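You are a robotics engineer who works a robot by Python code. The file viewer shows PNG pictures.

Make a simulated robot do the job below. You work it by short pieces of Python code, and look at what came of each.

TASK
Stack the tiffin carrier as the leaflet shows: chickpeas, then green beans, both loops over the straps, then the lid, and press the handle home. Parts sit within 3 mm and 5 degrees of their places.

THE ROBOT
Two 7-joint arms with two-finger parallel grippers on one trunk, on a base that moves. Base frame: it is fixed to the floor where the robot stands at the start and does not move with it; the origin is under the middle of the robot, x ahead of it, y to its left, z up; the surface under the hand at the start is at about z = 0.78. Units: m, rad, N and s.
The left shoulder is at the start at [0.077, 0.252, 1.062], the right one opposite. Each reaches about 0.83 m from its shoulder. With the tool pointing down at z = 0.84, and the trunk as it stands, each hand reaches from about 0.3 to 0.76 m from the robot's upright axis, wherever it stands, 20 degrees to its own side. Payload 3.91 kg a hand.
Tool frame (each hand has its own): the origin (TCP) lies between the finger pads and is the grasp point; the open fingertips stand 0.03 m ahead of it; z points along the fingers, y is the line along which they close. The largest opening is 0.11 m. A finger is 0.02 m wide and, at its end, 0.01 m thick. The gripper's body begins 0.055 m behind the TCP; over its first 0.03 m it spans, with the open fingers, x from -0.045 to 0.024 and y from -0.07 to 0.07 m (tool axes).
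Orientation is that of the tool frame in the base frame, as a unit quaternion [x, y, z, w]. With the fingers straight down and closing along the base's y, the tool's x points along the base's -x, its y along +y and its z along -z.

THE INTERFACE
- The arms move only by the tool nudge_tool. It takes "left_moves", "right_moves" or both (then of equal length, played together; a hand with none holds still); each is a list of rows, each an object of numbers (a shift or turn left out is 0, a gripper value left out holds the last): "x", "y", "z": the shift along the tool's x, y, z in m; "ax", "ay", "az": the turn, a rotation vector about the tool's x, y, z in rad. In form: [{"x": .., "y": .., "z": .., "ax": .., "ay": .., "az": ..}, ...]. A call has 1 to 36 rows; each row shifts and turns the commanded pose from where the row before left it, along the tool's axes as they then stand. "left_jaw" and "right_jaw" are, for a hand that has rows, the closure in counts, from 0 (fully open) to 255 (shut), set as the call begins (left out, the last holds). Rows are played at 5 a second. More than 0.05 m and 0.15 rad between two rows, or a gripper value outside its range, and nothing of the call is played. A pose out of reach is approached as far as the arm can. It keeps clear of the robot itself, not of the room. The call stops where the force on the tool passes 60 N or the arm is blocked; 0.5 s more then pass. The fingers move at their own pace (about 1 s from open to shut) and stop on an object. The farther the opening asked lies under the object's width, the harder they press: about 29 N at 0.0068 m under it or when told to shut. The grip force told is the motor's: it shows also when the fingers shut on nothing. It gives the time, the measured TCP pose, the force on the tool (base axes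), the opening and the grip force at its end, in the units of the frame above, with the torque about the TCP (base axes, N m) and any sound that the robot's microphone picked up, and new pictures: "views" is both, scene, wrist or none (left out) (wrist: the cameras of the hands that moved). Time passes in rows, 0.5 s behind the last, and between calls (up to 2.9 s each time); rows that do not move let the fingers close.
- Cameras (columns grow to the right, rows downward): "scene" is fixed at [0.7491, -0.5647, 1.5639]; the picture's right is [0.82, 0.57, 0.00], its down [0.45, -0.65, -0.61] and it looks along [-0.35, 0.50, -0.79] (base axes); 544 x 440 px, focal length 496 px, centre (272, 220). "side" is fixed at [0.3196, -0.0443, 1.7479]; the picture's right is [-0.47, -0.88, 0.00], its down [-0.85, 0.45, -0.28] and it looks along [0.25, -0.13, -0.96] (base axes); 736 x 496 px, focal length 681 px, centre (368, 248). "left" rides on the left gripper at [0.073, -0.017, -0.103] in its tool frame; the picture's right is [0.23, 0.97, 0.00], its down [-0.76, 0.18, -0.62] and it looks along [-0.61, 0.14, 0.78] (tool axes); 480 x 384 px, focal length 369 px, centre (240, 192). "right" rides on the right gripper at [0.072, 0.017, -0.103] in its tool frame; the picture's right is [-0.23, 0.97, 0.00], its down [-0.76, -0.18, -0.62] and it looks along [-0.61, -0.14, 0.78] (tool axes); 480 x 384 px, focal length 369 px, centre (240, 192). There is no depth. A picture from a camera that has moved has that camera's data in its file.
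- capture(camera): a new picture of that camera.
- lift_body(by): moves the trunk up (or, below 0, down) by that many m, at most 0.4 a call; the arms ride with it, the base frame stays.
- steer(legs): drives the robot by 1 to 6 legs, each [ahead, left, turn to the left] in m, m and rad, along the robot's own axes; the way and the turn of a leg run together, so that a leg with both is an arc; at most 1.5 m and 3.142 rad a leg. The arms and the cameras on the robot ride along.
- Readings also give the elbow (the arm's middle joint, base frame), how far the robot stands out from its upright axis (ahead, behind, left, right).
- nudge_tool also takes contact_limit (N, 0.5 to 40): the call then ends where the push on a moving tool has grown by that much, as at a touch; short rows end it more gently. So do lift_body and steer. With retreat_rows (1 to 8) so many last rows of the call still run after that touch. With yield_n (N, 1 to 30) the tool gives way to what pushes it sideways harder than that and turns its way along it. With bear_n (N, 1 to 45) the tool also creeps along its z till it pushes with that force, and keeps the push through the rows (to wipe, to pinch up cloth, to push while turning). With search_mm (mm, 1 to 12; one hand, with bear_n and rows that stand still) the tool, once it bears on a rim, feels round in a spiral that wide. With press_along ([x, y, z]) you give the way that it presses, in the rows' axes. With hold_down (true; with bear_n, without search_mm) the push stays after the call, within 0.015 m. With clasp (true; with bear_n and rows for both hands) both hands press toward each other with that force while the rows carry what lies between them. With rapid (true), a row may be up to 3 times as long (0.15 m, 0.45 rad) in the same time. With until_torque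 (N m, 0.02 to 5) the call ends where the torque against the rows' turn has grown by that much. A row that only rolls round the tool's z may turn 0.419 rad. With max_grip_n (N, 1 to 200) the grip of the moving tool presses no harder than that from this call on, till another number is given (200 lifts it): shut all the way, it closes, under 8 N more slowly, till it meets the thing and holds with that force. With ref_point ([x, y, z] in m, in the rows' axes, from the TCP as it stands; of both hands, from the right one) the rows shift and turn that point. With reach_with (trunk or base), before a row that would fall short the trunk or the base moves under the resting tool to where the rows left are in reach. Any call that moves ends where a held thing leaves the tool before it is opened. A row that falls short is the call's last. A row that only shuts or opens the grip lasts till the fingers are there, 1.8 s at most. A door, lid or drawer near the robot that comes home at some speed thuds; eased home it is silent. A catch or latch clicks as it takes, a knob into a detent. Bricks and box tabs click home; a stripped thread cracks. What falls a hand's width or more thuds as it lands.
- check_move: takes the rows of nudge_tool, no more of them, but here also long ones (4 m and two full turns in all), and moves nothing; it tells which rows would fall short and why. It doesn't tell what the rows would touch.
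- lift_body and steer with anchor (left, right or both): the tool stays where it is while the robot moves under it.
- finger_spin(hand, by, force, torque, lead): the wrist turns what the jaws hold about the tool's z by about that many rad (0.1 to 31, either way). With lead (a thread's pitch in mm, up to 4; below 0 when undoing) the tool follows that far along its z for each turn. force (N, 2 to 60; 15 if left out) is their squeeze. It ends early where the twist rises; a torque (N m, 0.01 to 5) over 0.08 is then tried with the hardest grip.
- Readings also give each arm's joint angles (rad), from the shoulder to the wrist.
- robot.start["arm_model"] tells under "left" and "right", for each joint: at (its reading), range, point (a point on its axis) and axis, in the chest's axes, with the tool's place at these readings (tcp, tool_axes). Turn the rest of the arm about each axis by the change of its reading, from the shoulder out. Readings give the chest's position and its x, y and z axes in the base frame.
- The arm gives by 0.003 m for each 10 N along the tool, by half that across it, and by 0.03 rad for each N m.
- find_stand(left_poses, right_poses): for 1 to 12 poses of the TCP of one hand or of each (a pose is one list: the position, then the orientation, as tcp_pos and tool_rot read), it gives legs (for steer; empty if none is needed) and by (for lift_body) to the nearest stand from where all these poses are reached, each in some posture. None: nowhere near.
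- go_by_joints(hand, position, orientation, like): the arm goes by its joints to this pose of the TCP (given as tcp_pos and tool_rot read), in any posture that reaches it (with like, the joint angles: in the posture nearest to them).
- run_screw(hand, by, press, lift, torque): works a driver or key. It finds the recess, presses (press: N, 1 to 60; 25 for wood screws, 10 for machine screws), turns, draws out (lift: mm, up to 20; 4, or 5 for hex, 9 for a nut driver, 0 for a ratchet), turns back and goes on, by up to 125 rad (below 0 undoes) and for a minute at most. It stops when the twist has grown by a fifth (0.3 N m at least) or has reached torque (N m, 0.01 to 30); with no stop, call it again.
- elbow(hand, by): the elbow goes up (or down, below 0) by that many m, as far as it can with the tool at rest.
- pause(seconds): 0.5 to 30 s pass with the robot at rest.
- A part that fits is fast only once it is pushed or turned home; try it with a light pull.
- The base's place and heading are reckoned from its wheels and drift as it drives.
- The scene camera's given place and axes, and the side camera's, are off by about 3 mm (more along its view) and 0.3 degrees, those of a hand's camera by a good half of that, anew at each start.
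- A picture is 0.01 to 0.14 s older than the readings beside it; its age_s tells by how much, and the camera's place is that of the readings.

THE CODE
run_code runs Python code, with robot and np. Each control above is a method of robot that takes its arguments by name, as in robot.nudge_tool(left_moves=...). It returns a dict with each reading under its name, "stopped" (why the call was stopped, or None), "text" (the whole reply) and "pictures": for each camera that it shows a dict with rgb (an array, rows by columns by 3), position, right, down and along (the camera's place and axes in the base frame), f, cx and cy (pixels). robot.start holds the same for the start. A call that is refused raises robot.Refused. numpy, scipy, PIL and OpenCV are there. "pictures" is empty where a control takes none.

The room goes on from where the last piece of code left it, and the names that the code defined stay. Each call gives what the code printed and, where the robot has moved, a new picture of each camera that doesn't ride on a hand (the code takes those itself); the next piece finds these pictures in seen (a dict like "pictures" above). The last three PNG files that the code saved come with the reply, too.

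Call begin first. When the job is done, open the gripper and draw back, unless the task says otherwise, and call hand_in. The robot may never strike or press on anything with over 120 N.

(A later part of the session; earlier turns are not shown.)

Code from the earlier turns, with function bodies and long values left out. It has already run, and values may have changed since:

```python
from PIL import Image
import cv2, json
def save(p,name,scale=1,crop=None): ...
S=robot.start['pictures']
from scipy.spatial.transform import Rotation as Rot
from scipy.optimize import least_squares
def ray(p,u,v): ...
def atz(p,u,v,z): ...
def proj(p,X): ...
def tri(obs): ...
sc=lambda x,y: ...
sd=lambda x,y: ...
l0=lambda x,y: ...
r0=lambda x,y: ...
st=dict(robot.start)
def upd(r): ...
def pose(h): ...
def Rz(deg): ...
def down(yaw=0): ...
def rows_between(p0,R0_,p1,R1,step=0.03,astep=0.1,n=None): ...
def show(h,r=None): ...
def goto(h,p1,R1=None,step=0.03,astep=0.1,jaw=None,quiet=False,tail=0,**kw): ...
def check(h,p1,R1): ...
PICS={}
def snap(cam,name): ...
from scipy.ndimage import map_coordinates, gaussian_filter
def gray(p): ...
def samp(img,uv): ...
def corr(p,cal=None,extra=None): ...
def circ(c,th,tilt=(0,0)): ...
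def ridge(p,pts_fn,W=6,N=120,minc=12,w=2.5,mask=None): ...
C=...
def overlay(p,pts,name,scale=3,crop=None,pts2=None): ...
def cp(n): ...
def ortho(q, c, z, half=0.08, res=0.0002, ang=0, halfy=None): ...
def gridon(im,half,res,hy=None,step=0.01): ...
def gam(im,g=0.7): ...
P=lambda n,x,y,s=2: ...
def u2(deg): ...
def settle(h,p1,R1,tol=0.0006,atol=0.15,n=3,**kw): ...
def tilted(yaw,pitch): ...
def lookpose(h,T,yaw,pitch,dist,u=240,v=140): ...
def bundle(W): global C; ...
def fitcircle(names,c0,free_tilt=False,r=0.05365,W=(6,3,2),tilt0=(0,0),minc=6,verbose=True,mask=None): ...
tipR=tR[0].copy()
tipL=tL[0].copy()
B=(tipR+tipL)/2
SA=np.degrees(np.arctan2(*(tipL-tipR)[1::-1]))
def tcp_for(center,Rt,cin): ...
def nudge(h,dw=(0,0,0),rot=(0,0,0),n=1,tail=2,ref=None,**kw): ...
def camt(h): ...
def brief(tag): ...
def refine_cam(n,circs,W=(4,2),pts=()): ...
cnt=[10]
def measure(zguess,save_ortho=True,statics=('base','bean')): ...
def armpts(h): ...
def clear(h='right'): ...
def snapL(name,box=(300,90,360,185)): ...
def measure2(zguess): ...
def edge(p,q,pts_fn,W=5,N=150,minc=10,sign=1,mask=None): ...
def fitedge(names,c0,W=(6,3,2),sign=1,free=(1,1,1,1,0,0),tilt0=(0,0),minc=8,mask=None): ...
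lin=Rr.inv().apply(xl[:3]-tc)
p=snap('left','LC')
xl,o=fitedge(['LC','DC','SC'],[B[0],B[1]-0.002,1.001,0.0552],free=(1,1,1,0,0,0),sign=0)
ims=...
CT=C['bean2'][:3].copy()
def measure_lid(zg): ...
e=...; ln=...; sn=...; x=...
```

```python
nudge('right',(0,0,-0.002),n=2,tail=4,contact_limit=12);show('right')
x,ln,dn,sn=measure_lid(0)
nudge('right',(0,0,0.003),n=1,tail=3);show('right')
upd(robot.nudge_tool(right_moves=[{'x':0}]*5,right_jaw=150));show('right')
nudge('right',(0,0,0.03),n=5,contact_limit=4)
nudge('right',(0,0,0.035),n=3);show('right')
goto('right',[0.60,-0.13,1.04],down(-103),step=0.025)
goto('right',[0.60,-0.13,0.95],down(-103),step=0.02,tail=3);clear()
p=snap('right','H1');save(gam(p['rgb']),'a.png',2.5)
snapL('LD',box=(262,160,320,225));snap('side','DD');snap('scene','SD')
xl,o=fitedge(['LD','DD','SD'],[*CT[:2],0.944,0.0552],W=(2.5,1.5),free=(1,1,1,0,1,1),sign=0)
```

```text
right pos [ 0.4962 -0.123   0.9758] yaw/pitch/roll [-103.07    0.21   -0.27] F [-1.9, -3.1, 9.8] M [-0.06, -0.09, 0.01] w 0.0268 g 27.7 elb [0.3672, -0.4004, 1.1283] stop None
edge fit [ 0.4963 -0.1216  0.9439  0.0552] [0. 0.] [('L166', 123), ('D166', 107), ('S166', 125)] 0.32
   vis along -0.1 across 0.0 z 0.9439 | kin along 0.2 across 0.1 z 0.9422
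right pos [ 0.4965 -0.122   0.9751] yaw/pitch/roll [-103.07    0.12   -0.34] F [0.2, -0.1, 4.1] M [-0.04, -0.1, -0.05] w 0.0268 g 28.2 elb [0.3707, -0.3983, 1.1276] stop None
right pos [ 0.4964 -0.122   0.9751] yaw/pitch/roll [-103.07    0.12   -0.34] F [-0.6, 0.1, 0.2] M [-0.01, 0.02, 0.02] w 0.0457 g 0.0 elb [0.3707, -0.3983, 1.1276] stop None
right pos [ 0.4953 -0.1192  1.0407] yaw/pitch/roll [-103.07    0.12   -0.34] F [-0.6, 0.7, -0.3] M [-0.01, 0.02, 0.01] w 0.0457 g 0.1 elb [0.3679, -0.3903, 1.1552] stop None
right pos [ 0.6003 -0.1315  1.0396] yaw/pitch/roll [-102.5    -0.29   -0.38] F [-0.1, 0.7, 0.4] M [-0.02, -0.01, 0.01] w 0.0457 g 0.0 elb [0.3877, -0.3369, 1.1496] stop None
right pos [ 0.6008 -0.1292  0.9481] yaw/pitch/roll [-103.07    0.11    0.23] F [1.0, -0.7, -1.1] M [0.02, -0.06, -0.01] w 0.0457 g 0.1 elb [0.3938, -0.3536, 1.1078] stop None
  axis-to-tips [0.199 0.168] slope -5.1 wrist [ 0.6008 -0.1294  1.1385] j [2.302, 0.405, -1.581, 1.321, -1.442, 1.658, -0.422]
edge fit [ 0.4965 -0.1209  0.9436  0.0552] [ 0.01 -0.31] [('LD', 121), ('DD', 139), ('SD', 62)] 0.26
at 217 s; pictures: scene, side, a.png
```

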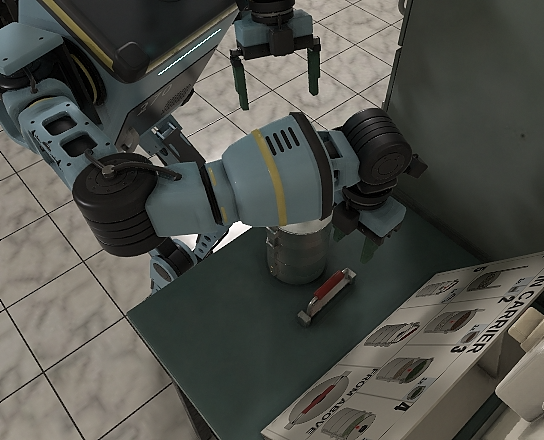

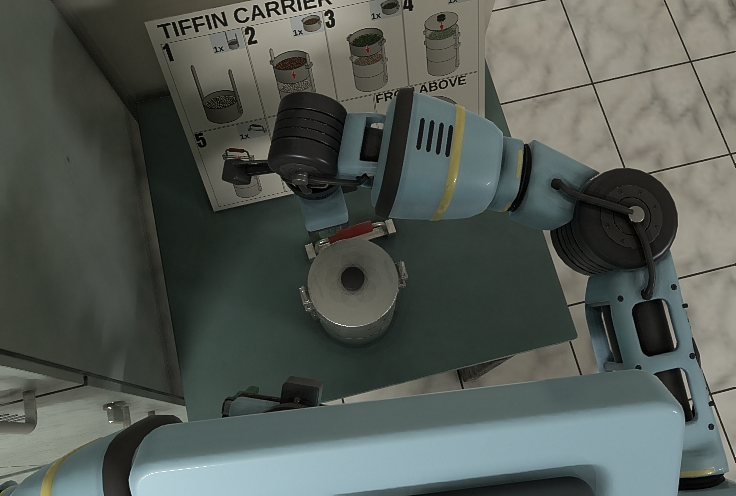

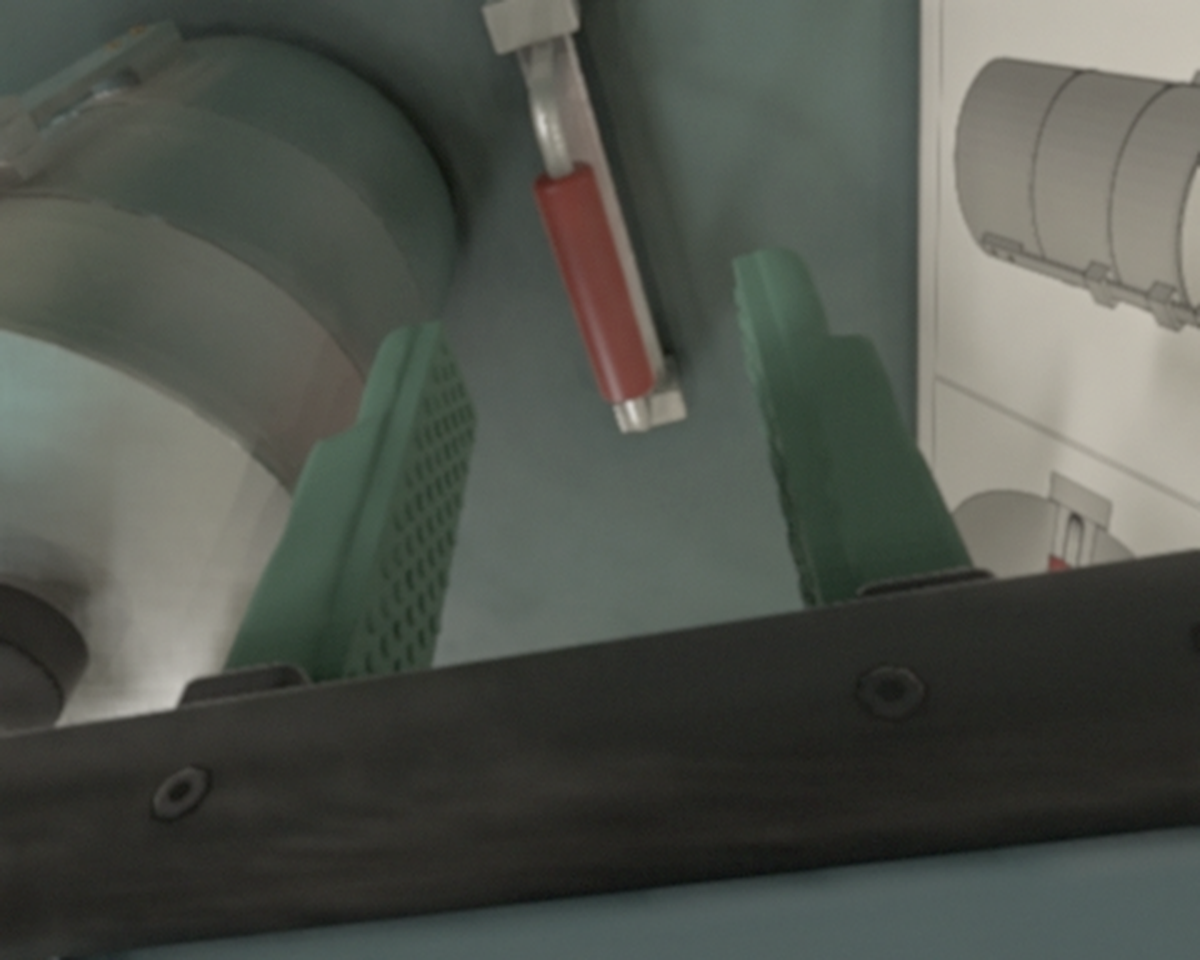

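```python
refine=None
print('redR',tri([P('R7',465,380),P('L2',380,233),P('L1',506,237),P('R0',619,355),(cp('side0') if False else corr(dict(S['side'],cam='side')),190+727/4,190+145/4)]))
print('redL',tri([P('R7',586,357),P('L2',492,240),P('L1',609,196),P('R0',721,352),(corr(dict(S['side'],cam='side')),190+556/4,190+194/4)]))
PICS['sideS']=dict(S['side'],cam='side');PICS['sceneS']=dict(S['scene'],cam='scene')
print('leaflet BL',tri([P('L2',688,328),P('L1',916,174),(cp('sideS'),140+297/4,845/4)]))
print('leaflet BR',tri([P('L2',165,266),P('L1',341,354),(cp('sideS'),140+1379/4,600/4)]))
print('leaflet TL/TR on rays');
print('leaflet "4" digit',tri([(cp('sideS'),409,4),(cp('sceneS'),401,405)]),'"2"',tri([(cp('sideS'),251,36),(cp('sceneS'),503,299)]))
Hc=np.array([0.587,-0.159,0.0])
ims=[]
for z in(0.801,):
    for n in['sideS','R7','L2','L1','H1','sceneS']:
        ims.append(gridon(gam(ortho(cp(n),Hc,z,0.08,0.00015,79.7,0.017)),0.08,0.00015,0.017))
Image.fromarray(np.vstack(ims)).save('a.png')
def ortho_v(q,c,ang,half=0.08,z0=0.77,z1=0.86,res=0.00015):
    e1=u2(ang);xs=np.arange(-half,half,res)+res/2;zs=np.arange(z1,z0,-res)-res/2
    X=np.array([c[0],c[1],0])+xs[None,:,None]*e1+zs[:,None,None]*np.array([0,0,1.])
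    uv=proj(q,X.reshape(-1,3)).reshape(len(zs),len(xs),2).astype(np.float32)-0.5
    return cv2.remap(q['rgb'],uv[...,0],uv[...,1],cv2.INTER_CUBIC)
ims=[gridon(gam(ortho_v(cp(n),Hc,79.7,z0=0.77,z1=0.85)),0.08,0.00015,0.04) for n in['R7','L2']]
Image.fromarray(np.vstack(ims)).save('b.png')
```

```text
redR (array([ 0.5777, -0.1911,  0.8364]), [array([0.1, 0.7]), array([ 0.4, -0.3]), array([0.4, 0.3]), array([-0.5, -0. ]), array([0.3, 0.5])])
redL (array([ 0.5903, -0.1293,  0.836 ]), [array([ 0.3, -0.4]), array([0.2, 0.9]), array([-0.3,  0.1]), array([-1. ,  0.1]), array([-0.3,  0.6])])
leaflet BL (array([ 0.7237, -0.0032,  0.7863]), [array([0.1, 0.5]), array([-0.7, -0.5]), array([-0.3, -0. ])])
leaflet BR (array([ 0.6181, -0.386 ,  0.798 ]), [array([-23.2,  -1.1]), array([ 7.3, -0.9]), array([-11.6,   4.4])])
leaflet TL/TR on rays
leaflet "4" digit (array([ 0.7654, -0.3421,  1.0109]), [array([-0.3, -0.2]), array([-0.4,  0. ])]) "2" (array([ 0.8145, -0.1487,  1.0109]), [array([1. , 0.8]), array([ 1.3, -0.2])])
at 217 s; pictures: a.png, b.png
```

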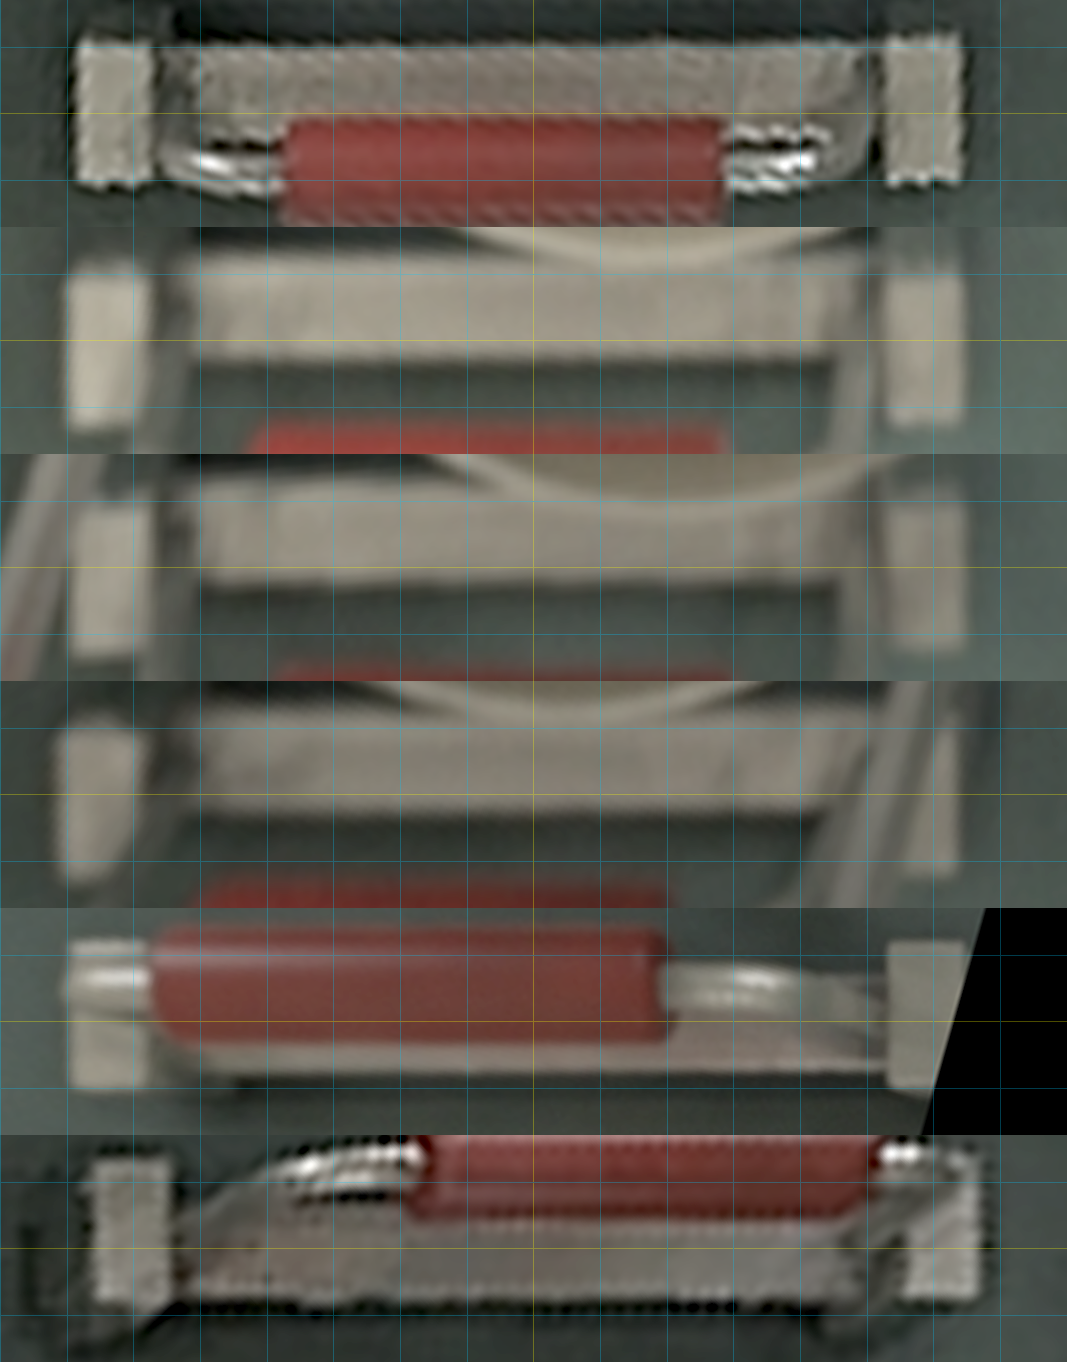

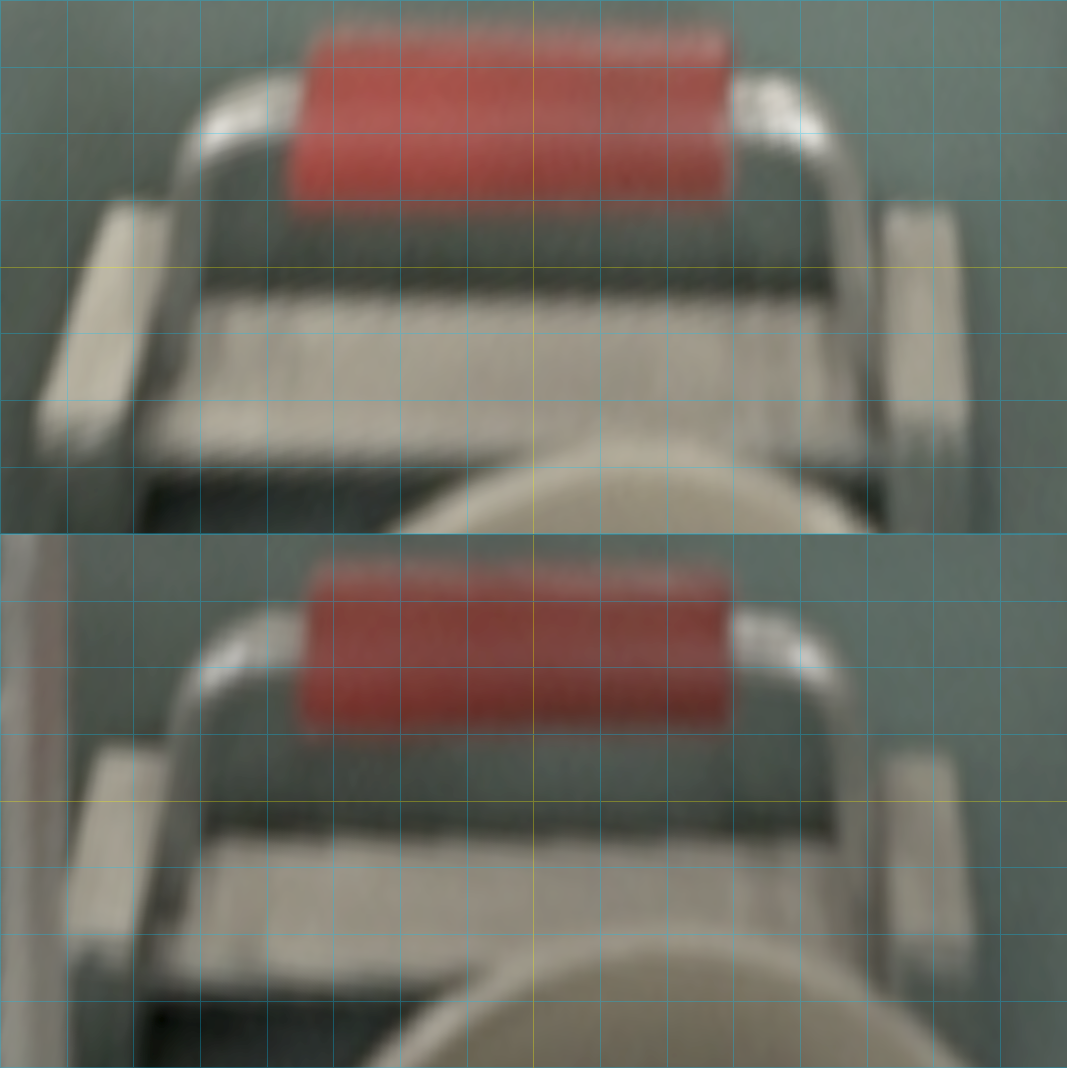

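```python
G=np.array([0.5843,-0.1603,0.836]);HA=79.3
Rg=down(HA-180)*Rot.from_euler('x',32,degrees=True)
print(Rg.apply([0,0,1]))
pg=G-Rg.apply([0,0,0.020]);pre=G-Rg.apply([0,0,0.048]);print(pg,pre)
def chk_path(h,poses):
    p0,R0_=pose(h);rows=[]
    for p1,R1 in poses:
        rr=rows_between(p0,R0_,np.array(p1,float),R1,0.05,0.15);rows+=rr;p0,R0_=np.array(p1,float),R1
    print(len(rows),robot.check_move(**{h+'_moves':rows})['text'])
chk_path('right',[([pre[0],pre[1],0.93],Rg),(pre,Rg),(pg,Rg),(pg+[0,0,0.02],Rg),(pg+[-0.03,-0.14,0.02],Rg)])
```

```text
[-0.5207  0.0984 -0.848 ]
[ 0.5947 -0.1623  0.853 ] [ 0.6093 -0.165   0.8767]
11 every row is in reach
at 217 s; pictures: scene, side
```

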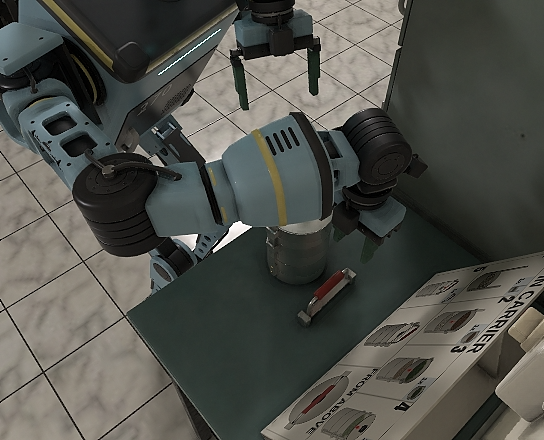

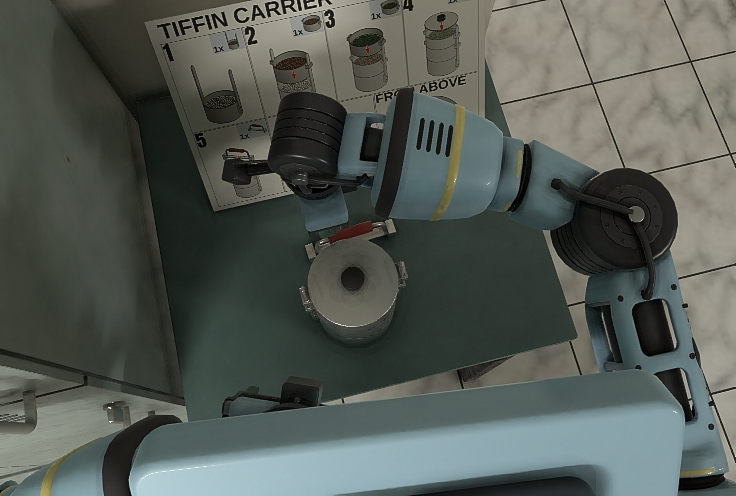

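```python
goto('right',[pre[0],pre[1],0.93],Rg,step=0.015,astep=0.07,jaw=180,tail=1);o=clear()
if min(o)>0.13:
    goto('right',pre,Rg,step=0.007,tail=3,contact_limit=4);clear()
p=snap('right','H2');t,Rr=pose('right')
ends=np.array([G+s*u2(HA) for s in np.linspace(-0.0315,0.0315,7)])
overlay(dict(rgb=gam(p['rgb'])),proj(cp('H2'),ends),'a.png',2.5)
print(Rr.inv().apply(G-t),camt('right'))
```

```text
right pos [ 0.6114 -0.1667  0.9302] yaw/pitch/roll [-100.99    0.09  -31.68] F [-1.0, -0.5, -1.8] M [0.0, 0.01, -0.04] w 0.0329 g 0.0 elb [0.4118, -0.2633, 1.0914] stop None
  axis-to-tips [0.221 0.15 ] slope 1.5 wrist [ 0.7087 -0.1863  1.0919] j [2.264, 0.122, -1.88, 0.494, -0.946, 2.014, -0.965]
right pos [ 0.6094 -0.1657  0.8793] yaw/pitch/roll [-100.65   -0.27  -32.06] F [0.1, 0.9, 0.1] M [-0.06, 0.0, 0.03] w 0.0329 g 0.1 elb [0.4078, -0.2644, 1.062] stop None
  axis-to-tips [0.199 0.121] slope 6.2 wrist [ 0.7081 -0.1823  1.039 ] j [2.183, 0.12, -1.887, 0.504, -0.979, 1.943, -0.984]
[0.0009 0.0012 0.0503] (array([ 0.6084, -0.1642,  0.8794]), array([-100.44,   -0.3 ,  -32.07]))
at 223 s; pictures: scene, side, a.png
```

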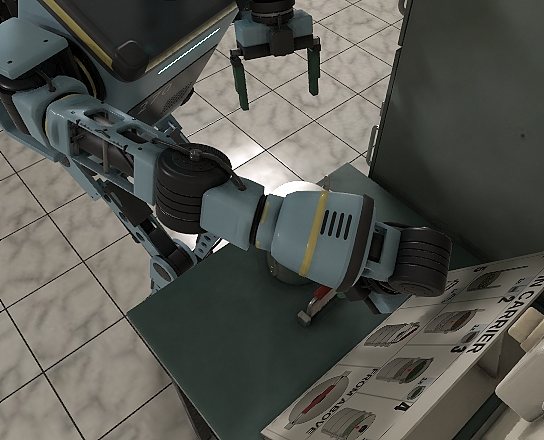

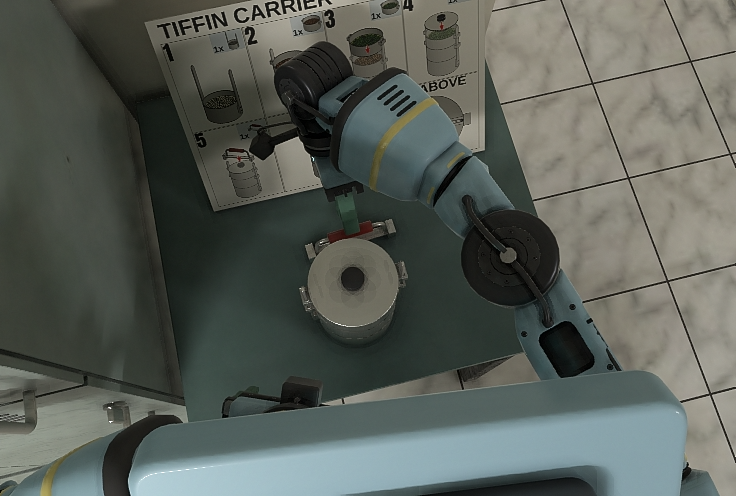

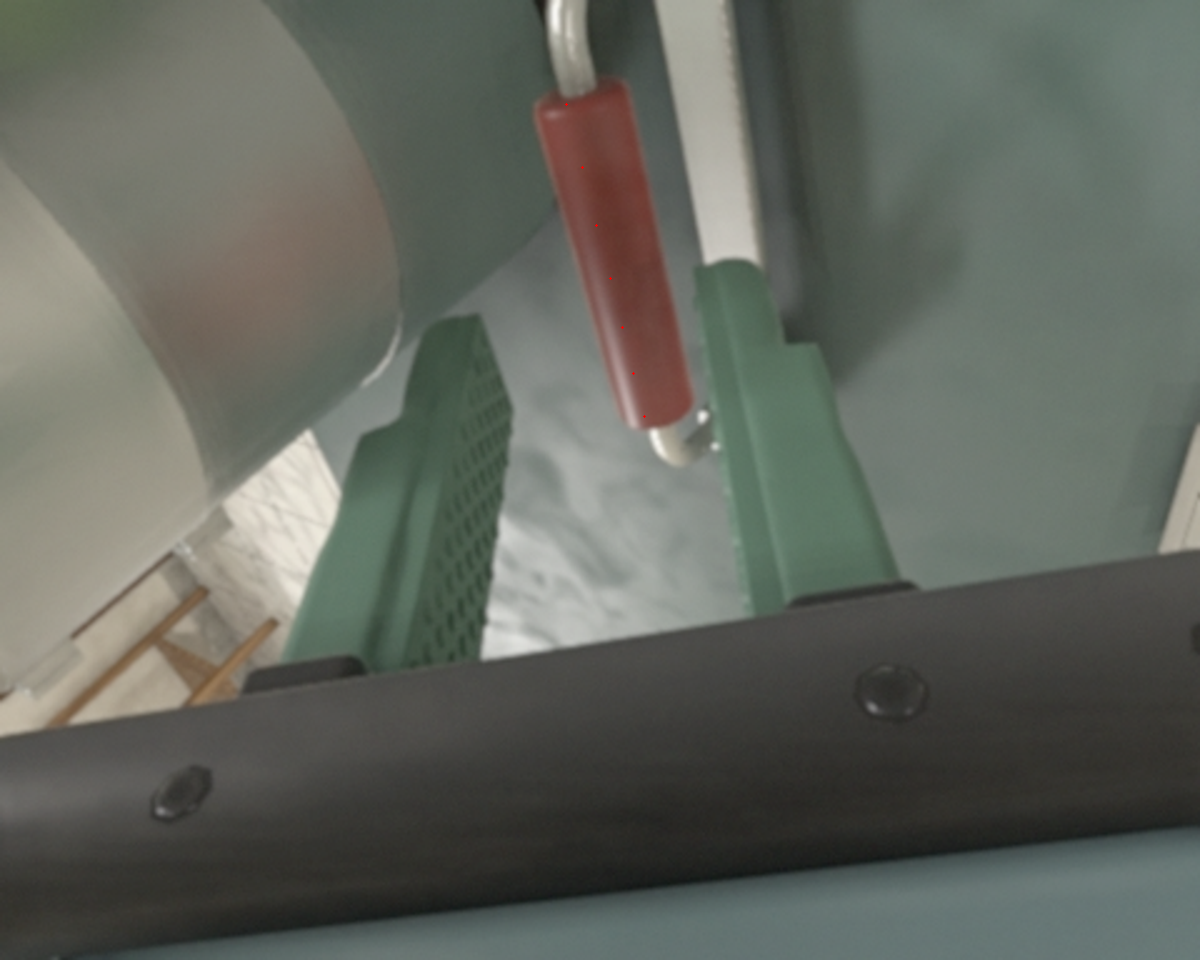

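```python
from scipy.spatial import ConvexHull
from skimage import measure as skm
```

```text
Traceback (most recent call last):
  File "code49", line 3, in <module>
    from skimage import measure as skm
ModuleNotFoundError: No module named 'skimage'
at 223 s; pictures: none, as the robot has not moved
```

```python
from scipy.spatial import ConvexHull
def redness(p):
    if 'red' not in p:
        a=p['rgb'].astype(float);p['red']=gaussian_filter(a[...,0]-(a[...,1]+a[...,2])/2,0.5)
    return p['red']
def cyl_pts(x,r,Lh):
    a=np.array([np.cos(x[3])*np.cos(x[4]),np.sin(x[3])*np.cos(x[4]),np.sin(x[4])]);b=np.cross([0,0,1],a);b/=np.linalg.norm(b);c=np.cross(a,b)
    th=np.linspace(0,2*np.pi,48,endpoint=False)[:,None];ring=r*(np.cos(th)*b+np.sin(th)*c)
    return np.vstack([x[:3]+Lh*a+ring,x[:3]-Lh*a+ring])
def hull_sd(uv,Pp):
    h=ConvexHull(uv);return (Pp@h.equations[:,:2].T+h.equations[:,2]).max(1)
def red_edges(p,q,x,r,Lh,W):
    uv=proj(q,cyl_pts(x,r,Lh));h=ConvexHull(uv);V=uv[h.vertices];V=np.vstack([V,V[:1]])
    sl=np.r_[0,np.cumsum(np.linalg.norm(np.diff(V,axis=0),axis=1))];ss=np.arange(0,sl[-1],2.0)
    f=lambda s:np.stack([np.interp(s%sl[-1],sl,V[:,0]),np.interp(s%sl[-1],sl,V[:,1])],1)
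    Q=f(ss);t=f(ss+0.5)-f(ss-0.5);t/=np.linalg.norm(t,axis=1)[:,None];n=np.stack([t[:,1],-t[:,0]],1);n*=np.sign(((Q-V.mean(0))*n).sum(1))[:,None]
    g=redness(p);s=np.arange(-W,W+.01,.1);out=[];H,Wd=g.shape
    for i in range(len(Q)):
        if not(3<Q[i,0]<Wd-3 and 3<Q[i,1]<H-3):continue
        if p['cam']=='right' and Q[i,1]>288-Q[i,0]*0.155:continue
        if p['cam']=='left' and Q[i,1]>195+Q[i,0]*0.155:continue
        Pp=Q[i]+s[:,None]*n[i];d=samp(g,Pp-n[i])-samp(g,Pp+n[i]);k=np.argmax(d)
        if k in(0,len(s)-1) or d[k]<8:continue
        out.append(Pp[k])
    return np.array(out)
def fitcyl(names,x0,r=0.0072,Lh=0.0315,free=(1,1,1,1,0,0,0),W=(9,4,2),shifts=False):
    z0=np.array([*x0,r,Lh],float);z=z0.copy();fr=np.array(free,bool);qs={n:cp(n) for n in names}
    for w in W:
        obs=[(n,red_edges(PICS[n],qs[n],z[:5],z[5],z[6],w)) for n in names];obs=[(n,o) for n,o in obs if len(o)>4]
        def res(y):
            zz=z0.copy();zz[fr]=y[:fr.sum()];sh=y[fr.sum():].reshape(-1,2);pts=cyl_pts(zz[:5],zz[5],zz[6])
            return np.concatenate([hull_sd(proj(qs[n],pts)+(sh[i] if shifts else 0),o) for i,(n,o) in enumerate(obs)]+[sh.ravel()*0.5])
        y0=np.r_[z[fr],np.zeros(2*len(obs) if shifts else 0)]
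        s=least_squares(res,y0,loss='soft_l1',f_scale=0.4,x_scale=np.r_[np.array([.001]*3+[.01]*2+[.001]*2)[fr],np.ones(len(y0)-fr.sum())]);z[fr]=s.x[:fr.sum()]
    print('cyl',z[:3],'yaw %.2f pitch %.2f'%tuple(np.degrees(z[3:5])),'r %.4f Lh %.4f'%tuple(z[5:]),[(n,len(o)) for n,o in obs],np.median(abs(s.fun)).round(2),s.x[fr.sum():].round(1))
    return z
x0=[*G,np.radians(HA),0]
z=fitcyl(['H1','H2','R7','L2','L1','R17','sideS','sceneS'],x0,free=(1,1,1,1,0,1,1),shifts=True)
RC,LH=z[5],z[6];G=z[:3].copy();HA=np.degrees(z[3])
zz=fitcyl(['H2'],z[:5],RC,LH,free=(1,1,1,1,0,0,0))
tc,_=camt('right');t,Rr=pose('right');print(Rr.inv().apply(zz[:3]-tc))
```

```text
cyl [ 0.5854 -0.1617  0.8339] yaw 79.77 pitch 0.00 r 0.0079 Lh 0.0301 [('H1', 110), ('H2', 151), ('R7', 73), ('L2', 66), ('L1', 68), ('R17', 71), ('sideS', 55), ('sceneS', 42)] 0.23 [ 0.  -1.6  0.2 -2.   0.5 -0.   0.2  0.3  0.   0.2 -0.9  0.3 -0.6  0.2  0.3 -1.2]
cyl [ 0.5866 -0.1599  0.8345] yaw 79.89 pitch 0.00 r 0.0079 Lh 0.0301 [('H2', 150)] 0.2 []
[0.0005 0.005  0.0499]
at 223 s; pictures: none, as the robot has not moved
```

```python
upd(robot.nudge_tool(right_moves=[{'y':0.0023,'z':0.001}]*2+[{'z':0.0045}]*6+[{'x':0}]*2,contact_limit=3));show('right');clear()
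p=snap('right','H3');save(gam(p['rgb']),'a.png',2)
zz=fitcyl(['H3'],zz[:5],RC,LH,free=(1,1,1,1,0,0,0))
tc,_=camt('right');t,Rr=pose('right');print(Rr.inv().apply(zz[:3]-tc))
```

```text
right pos [ 0.5966 -0.162   0.852 ] yaw/pitch/roll [-100.63   -0.06  -32.49] F [-0.2, -0.3, 0.0] M [0.0, -0.01, 0.01] w 0.0329 g 0.0 elb [0.4105, -0.284, 1.0598] stop None
  axis-to-tips [0.197 0.12 ] slope 11.1 wrist [ 0.6971 -0.1826  1.011 ] j [2.19, 0.183, -1.962, 0.665, -0.902, 1.84, -0.932]
cyl [ 0.5862 -0.1605  0.8349] yaw 79.77 pitch 0.00 r 0.0079 Lh 0.0301 [('H3', 173)] 0.39 []
[0.0009 0.001  0.0191]
at 225 s; pictures: scene, side, a.png
```

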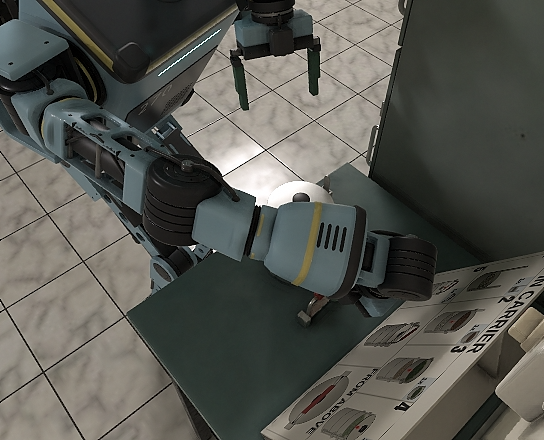

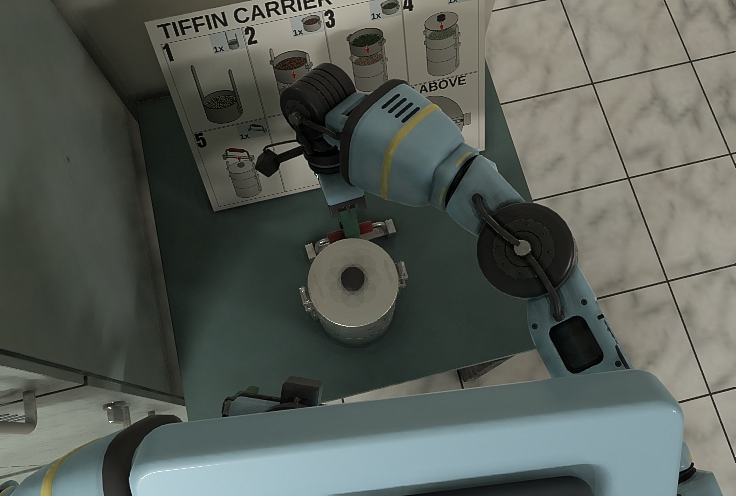

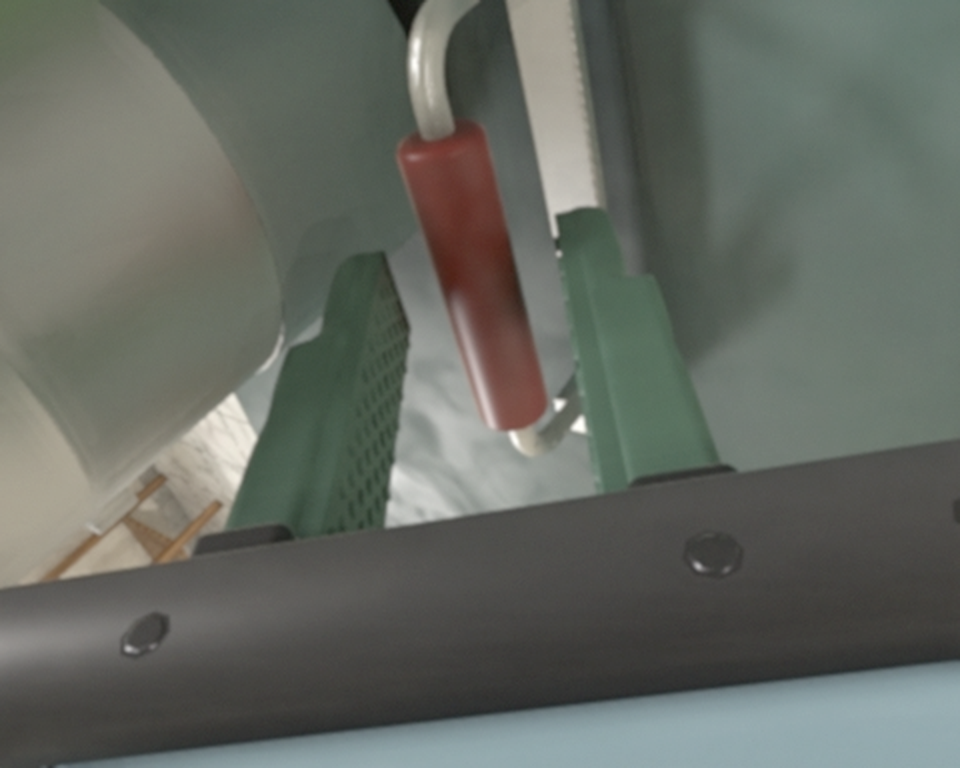

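```python
upd(robot.nudge_tool(right_moves=[{'y':0.0007}]+[{'x':0}]*3,right_jaw=205));show('right')
upd(robot.nudge_tool(right_moves=[{'x':0}]*6,right_jaw=255));show('right')
tg0,Rg0=pose('right')
nudge('right',(0,0,0.02),n=5,tail=2,contact_limit=5);show('right')
p=snap('right','H4');save(gam(p['rgb']),'a.png',2)
if 0.010<st['right_gripper_width']<0.02 and not st['stopped']:
    t,Rr=pose('right')
    goto('right',t+[-0.005,-0.10,0],Rg0,step=0.012)
    goto('right',t+[-0.055,-0.16,0],Rg0,step=0.012,tail=2)
    p=snap('right','H5');save(gam(p['rgb']),'b.png',2)
```

```text
right pos [ 0.5974 -0.1634  0.851 ] yaw/pitch/roll [-100.63   -0.06  -32.49] F [-0.1, 0.0, -0.1] M [0.0, 0.02, -0.01] w 0.0218 g 0.0 elb [0.4113, -0.2851, 1.0633] stop None
right pos [ 0.5974 -0.1634  0.8511] yaw/pitch/roll [-100.68    0.1   -32.5 ] F [-0.4, -0.5, 1.2] M [-0.02, -0.04, 0.03] w 0.0149 g 29.0 elb [0.4109, -0.2833, 1.0574] stop None
right pos [ 0.5964 -0.1626  0.8716] yaw/pitch/roll [-100.63   -0.06  -32.49] F [0.5, -0.5, -0.3] M [-0.02, -0.04, 0.01] w 0.0149 g 28.8 elb [0.4114, -0.2839, 1.0706] stop None
right pos [ 0.593  -0.2627  0.8702] yaw/pitch/roll [-100.68    0.1   -32.5 ] F [0.2, -0.3, -1.4] M [-0.01, 0.0, 0.01] w 0.0149 g 29.1 elb [0.3956, -0.3511, 1.0794] stop None
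right pos [ 0.5413 -0.3214  0.8695] yaw/pitch/roll [-100.55    0.23  -32.44] F [-0.3, -0.8, -1.0] M [-0.04, 0.01, -0.02] w 0.0149 g 28.5 elb [0.3542, -0.4317, 1.1031] stop None
at 233 s; pictures: scene, side, a.png, b.png
```

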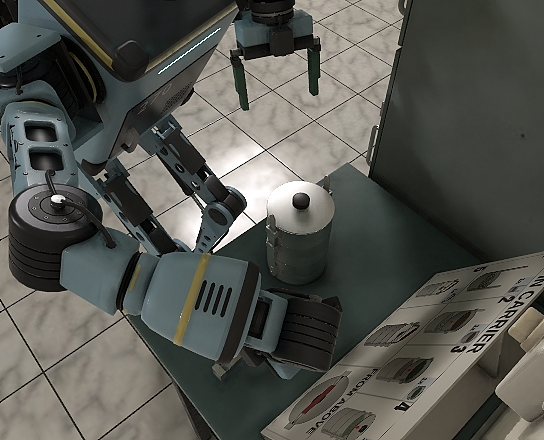

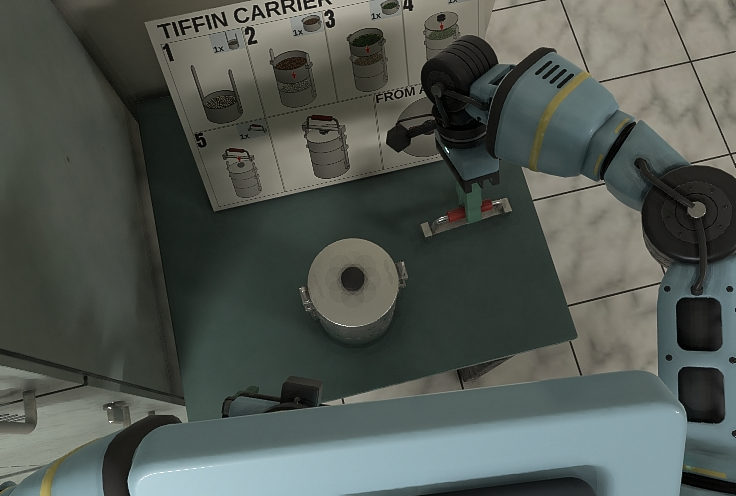

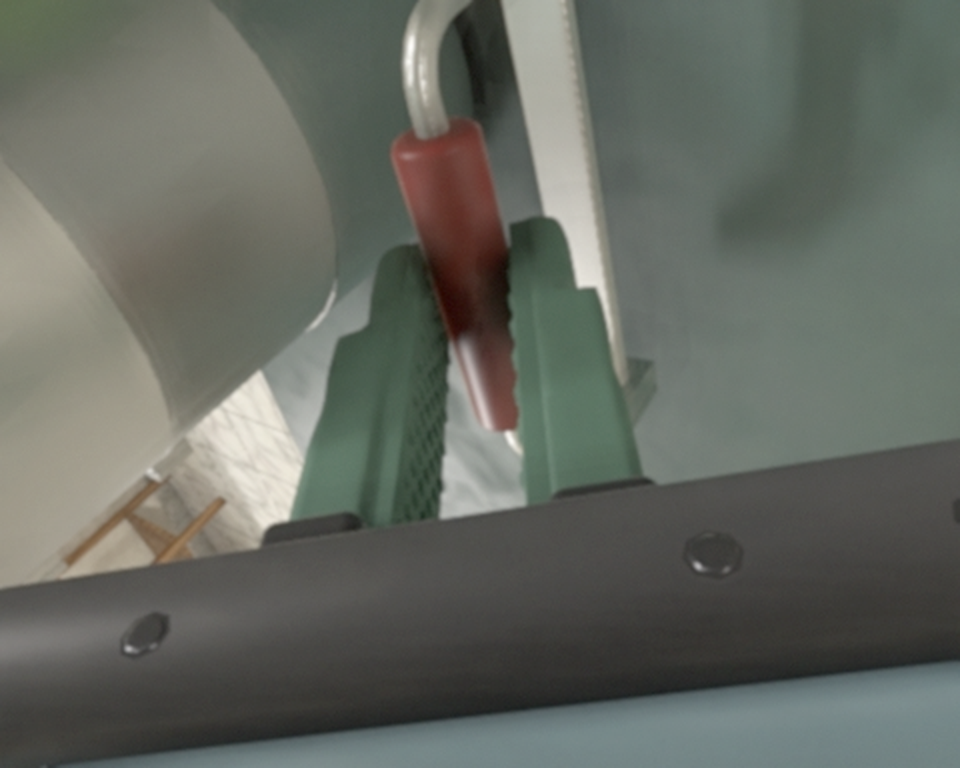

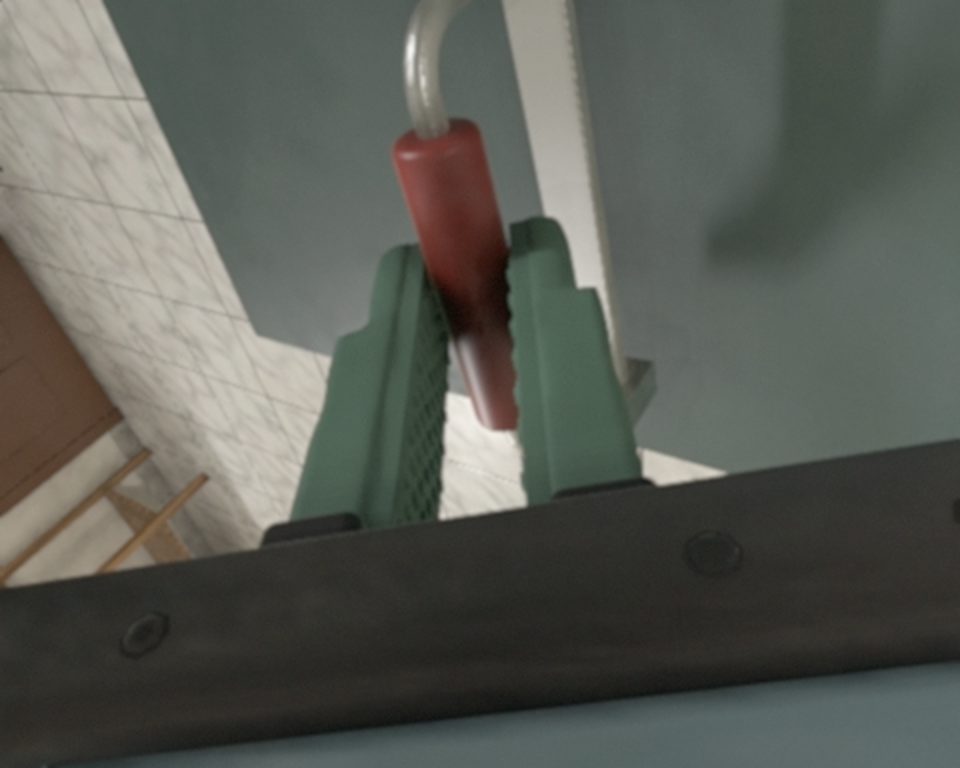

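```python
nudge('right',(0,0,-0.014),n=4,contact_limit=3);show('right')
for i in range(6):
    nudge('right',(0,0,-0.0015),n=1,tail=4,contact_limit=4);show('right')
    if st['stopped'] or st['right_force'][2]>1.0:break
upd(robot.nudge_tool(right_moves=[{'x':0}]*5,right_jaw=180));show('right')
p=snap('right','H6')
t,Rr=pose('right');G2=t+Rr.apply([0.001,0,0.019])
zz=fitcyl(['H6'],[*G2,np.radians(79.5),0],RC,LH,free=(1,1,1,1,0,0,0));G2=zz[:3];HA2=np.degrees(zz[3])
upd(robot.nudge_tool(right_moves=[{'z':-0.008}]*6,contact_limit=3));show('right')
goto('right',[G2[0],G2[1],0.90],down(HA2-180),step=0.015,astep=0.08,tail=3)
p=snap('right','H7');save(gam(p['rgb']),'a.png',2)
zz=fitcyl(['H7'],zz[:5],RC,LH,free=(1,1,1,1,0,0,0))
tc,_=camt('right');t,Rr=pose('right');print(Rr.inv().apply(zz[:3]-tc),_)
```

```text
right pos [ 0.5419 -0.3213  0.857 ] yaw/pitch/roll [-100.55    0.23  -32.44] F [0.7, 0.7, -0.1] M [0.01, -0.02, -0.04] w 0.0149 g 28.7 elb [0.3525, -0.4342, 1.0924] stop None
right pos [ 0.541  -0.3226  0.8554] yaw/pitch/roll [-100.55    0.23  -32.44] F [-0.4, -0.7, -0.8] M [-0.01, 0.0, 0.0] w 0.0149 g 28.8 elb [0.3525, -0.4342, 1.0924] stop None
right pos [ 0.542  -0.3219  0.8539] yaw/pitch/roll [-100.55    0.23  -32.44] F [0.8, 0.1, -1.6] M [0.0, -0.03, -0.01] w 0.0149 g 29.1 elb [0.3571, -0.4348, 1.0933] stop None
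right pos [ 0.5413 -0.3225  0.8522] yaw/pitch/roll [-100.55    0.23  -32.44] F [0.3, -0.1, -0.6] M [-0.03, 0.0, -0.03] w 0.0149 g 28.8 elb [0.3549, -0.4313, 1.0906] stop None
right pos [ 0.5409 -0.3229  0.8511] yaw/pitch/roll [-100.55    0.23  -32.44] F [0.8, 0.5, -1.3] M [0.03, 0.01, -0.03] w 0.0149 g 29.3 elb [0.3547, -0.4327, 1.0886] stop None
right pos [ 0.5404 -0.3224  0.8502] yaw/pitch/roll [-100.55    0.23  -32.44] F [0.1, -0.4, 2.7] M [0.01, -0.01, 0.0] w 0.0149 g 29.3 elb [0.3547, -0.4327, 1.0886] stop None
right pos [ 0.5417 -0.322   0.8487] yaw/pitch/roll [-100.55    0.23  -32.44] F [0.0, 0.3, 0.4] M [0.01, -0.03, 0.0] w 0.0327 g 0.0 elb [0.3547, -0.4327, 1.0886] stop None
cyl [ 0.5289 -0.32    0.8353] yaw 79.32 pitch 0.00 r 0.0079 Lh 0.0301 [('H6', 179)] 0.48 []
right pos [ 0.5654 -0.3291  0.8902] yaw/pitch/roll [-100.55    0.23  -32.44] F [0.7, -0.8, 0.5] M [0.09, 0.0, 0.0] w 0.0327 g 0.0 elb [0.3675, -0.4126, 1.0981] stop None
right pos [ 0.5297 -0.318   0.8977] yaw/pitch/roll [-100.71   -0.15    0.18] F [0.1, -0.9, 0.6] M [-0.01, -0.03, -0.02] w 0.0327 g 0.1 elb [0.2891, -0.4989, 1.1423] stop None
cyl [ 0.5286 -0.3212  0.8324] yaw 79.65 pitch 0.00 r 0.0079 Lh 0.0301 [('H7', 150)] 0.2 []
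[-0.0024 -0.0002  0.0655] [-100.7    -0.22    0.21]
at 247 s; pictures: scene, side, a.png
```

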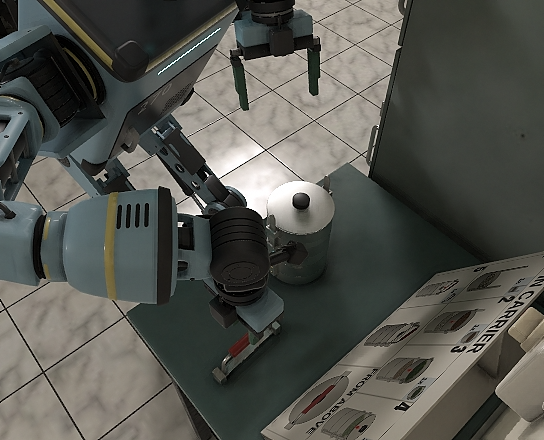

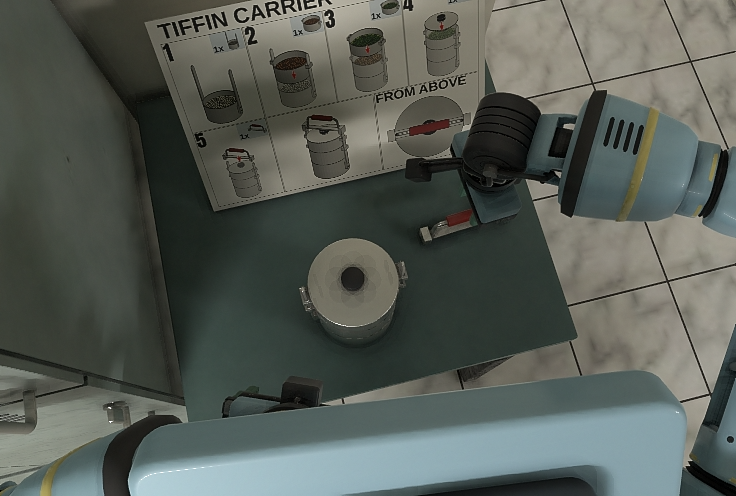

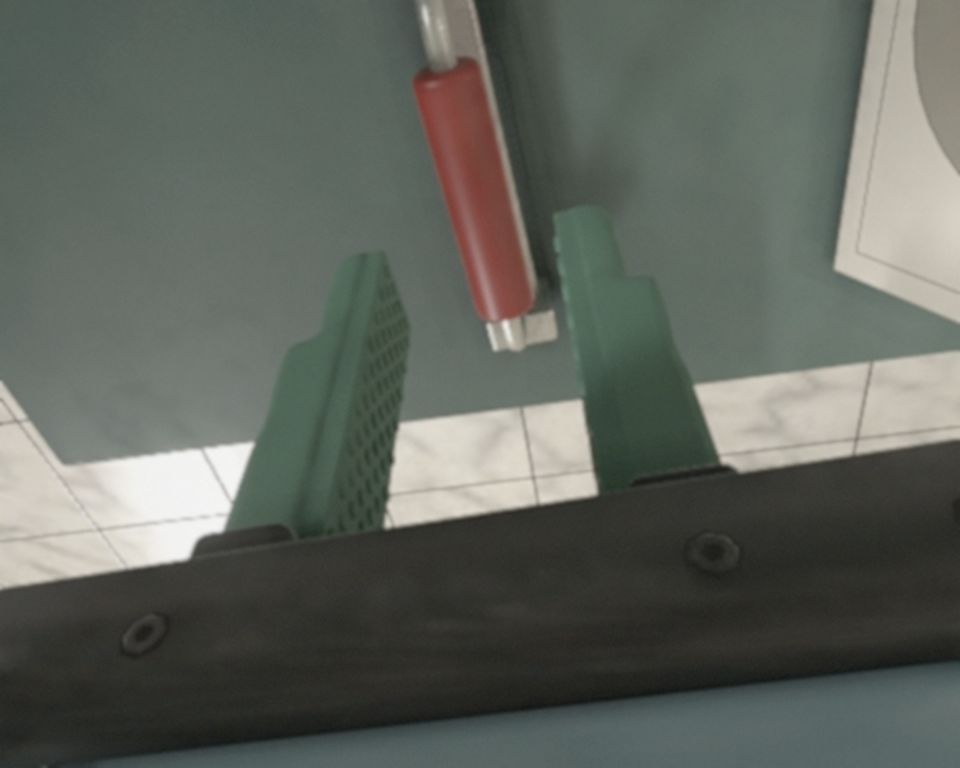

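```python
G2=np.array([0.5288,-0.3206,0.834]);Rh=down(79.5-180)
goto('right',G2+[0,0,0.017],Rh,step=0.005,contact_limit=3,tail=3)
p=snap('right','H8')
zz=fitcyl(['H8'],zz[:5],RC,LH,free=(1,1,1,1,0,0,0))
tc,_=camt('right');t,Rr=pose('right');gi=Rr.inv().apply(zz[:3]-tc);print(gi,_)
upd(robot.nudge_tool(right_moves=[{'x':float(gi[0]*0.7),'y':float(gi[1]*0.7)}]+[{'x':0}]*3,right_jaw=205));show('right')
p=snap('right','H9');save(gam(p['rgb']),'a.png',2)
zz=fitcyl(['H9'],zz[:5],RC,LH,free=(1,1,1,1,0,0,0))
tc,_=camt('right');t,Rr=pose('right');gi=Rr.inv().apply(zz[:3]-tc);print(gi,_)
if abs(gi[1])<0.0012:
    upd(robot.nudge_tool(right_moves=[{'x':0}]*6,right_jaw=255));show('right')
    p=snap('right','H10');save(gam(p['rgb']),'b.png',2)
    snap('side','HD');snap('scene','HS')
```

```text
right pos [ 0.5274 -0.321   0.8533] yaw/pitch/roll [-100.71   -0.16    0.02] F [0.1, 0.8, 0.1] M [-0.01, -0.03, 0.05] w 0.0327 g 0.1 elb [0.2904, -0.4986, 1.1261] stop None
cyl [ 0.527  -0.3223  0.8315] yaw 79.54 pitch 0.00 r 0.0079 Lh 0.0301 [('H8', 154)] 0.31 []
[-0.0012  0.0009  0.0208] [-100.61   -0.12    0.09]
right pos [ 0.5285 -0.3237  0.8502] yaw/pitch/roll [-100.71    0.31   -0.19] F [-0.5, -0.3, 0.5] M [-0.01, 0.02, 0.0] w 0.0217 g 0.1 elb [0.2935, -0.5007, 1.1219] stop None
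cyl [ 0.5283 -0.3229  0.8319] yaw 79.64 pitch 0.00 r 0.0079 Lh 0.0301 [('H9', 149)] 0.39 []
[ 0.0007 -0.0006  0.0192] [-100.64    0.22   -0.32]
right pos [ 0.5285 -0.3237  0.8503] yaw/pitch/roll [-100.71    0.31   -0.19] F [0.5, 1.2, 0.5] M [0.04, 0.0, 0.02] w 0.0148 g 28.6 elb [0.2935, -0.5007, 1.1219] stop None
at 252 s; pictures: scene, side, a.png, b.png
```

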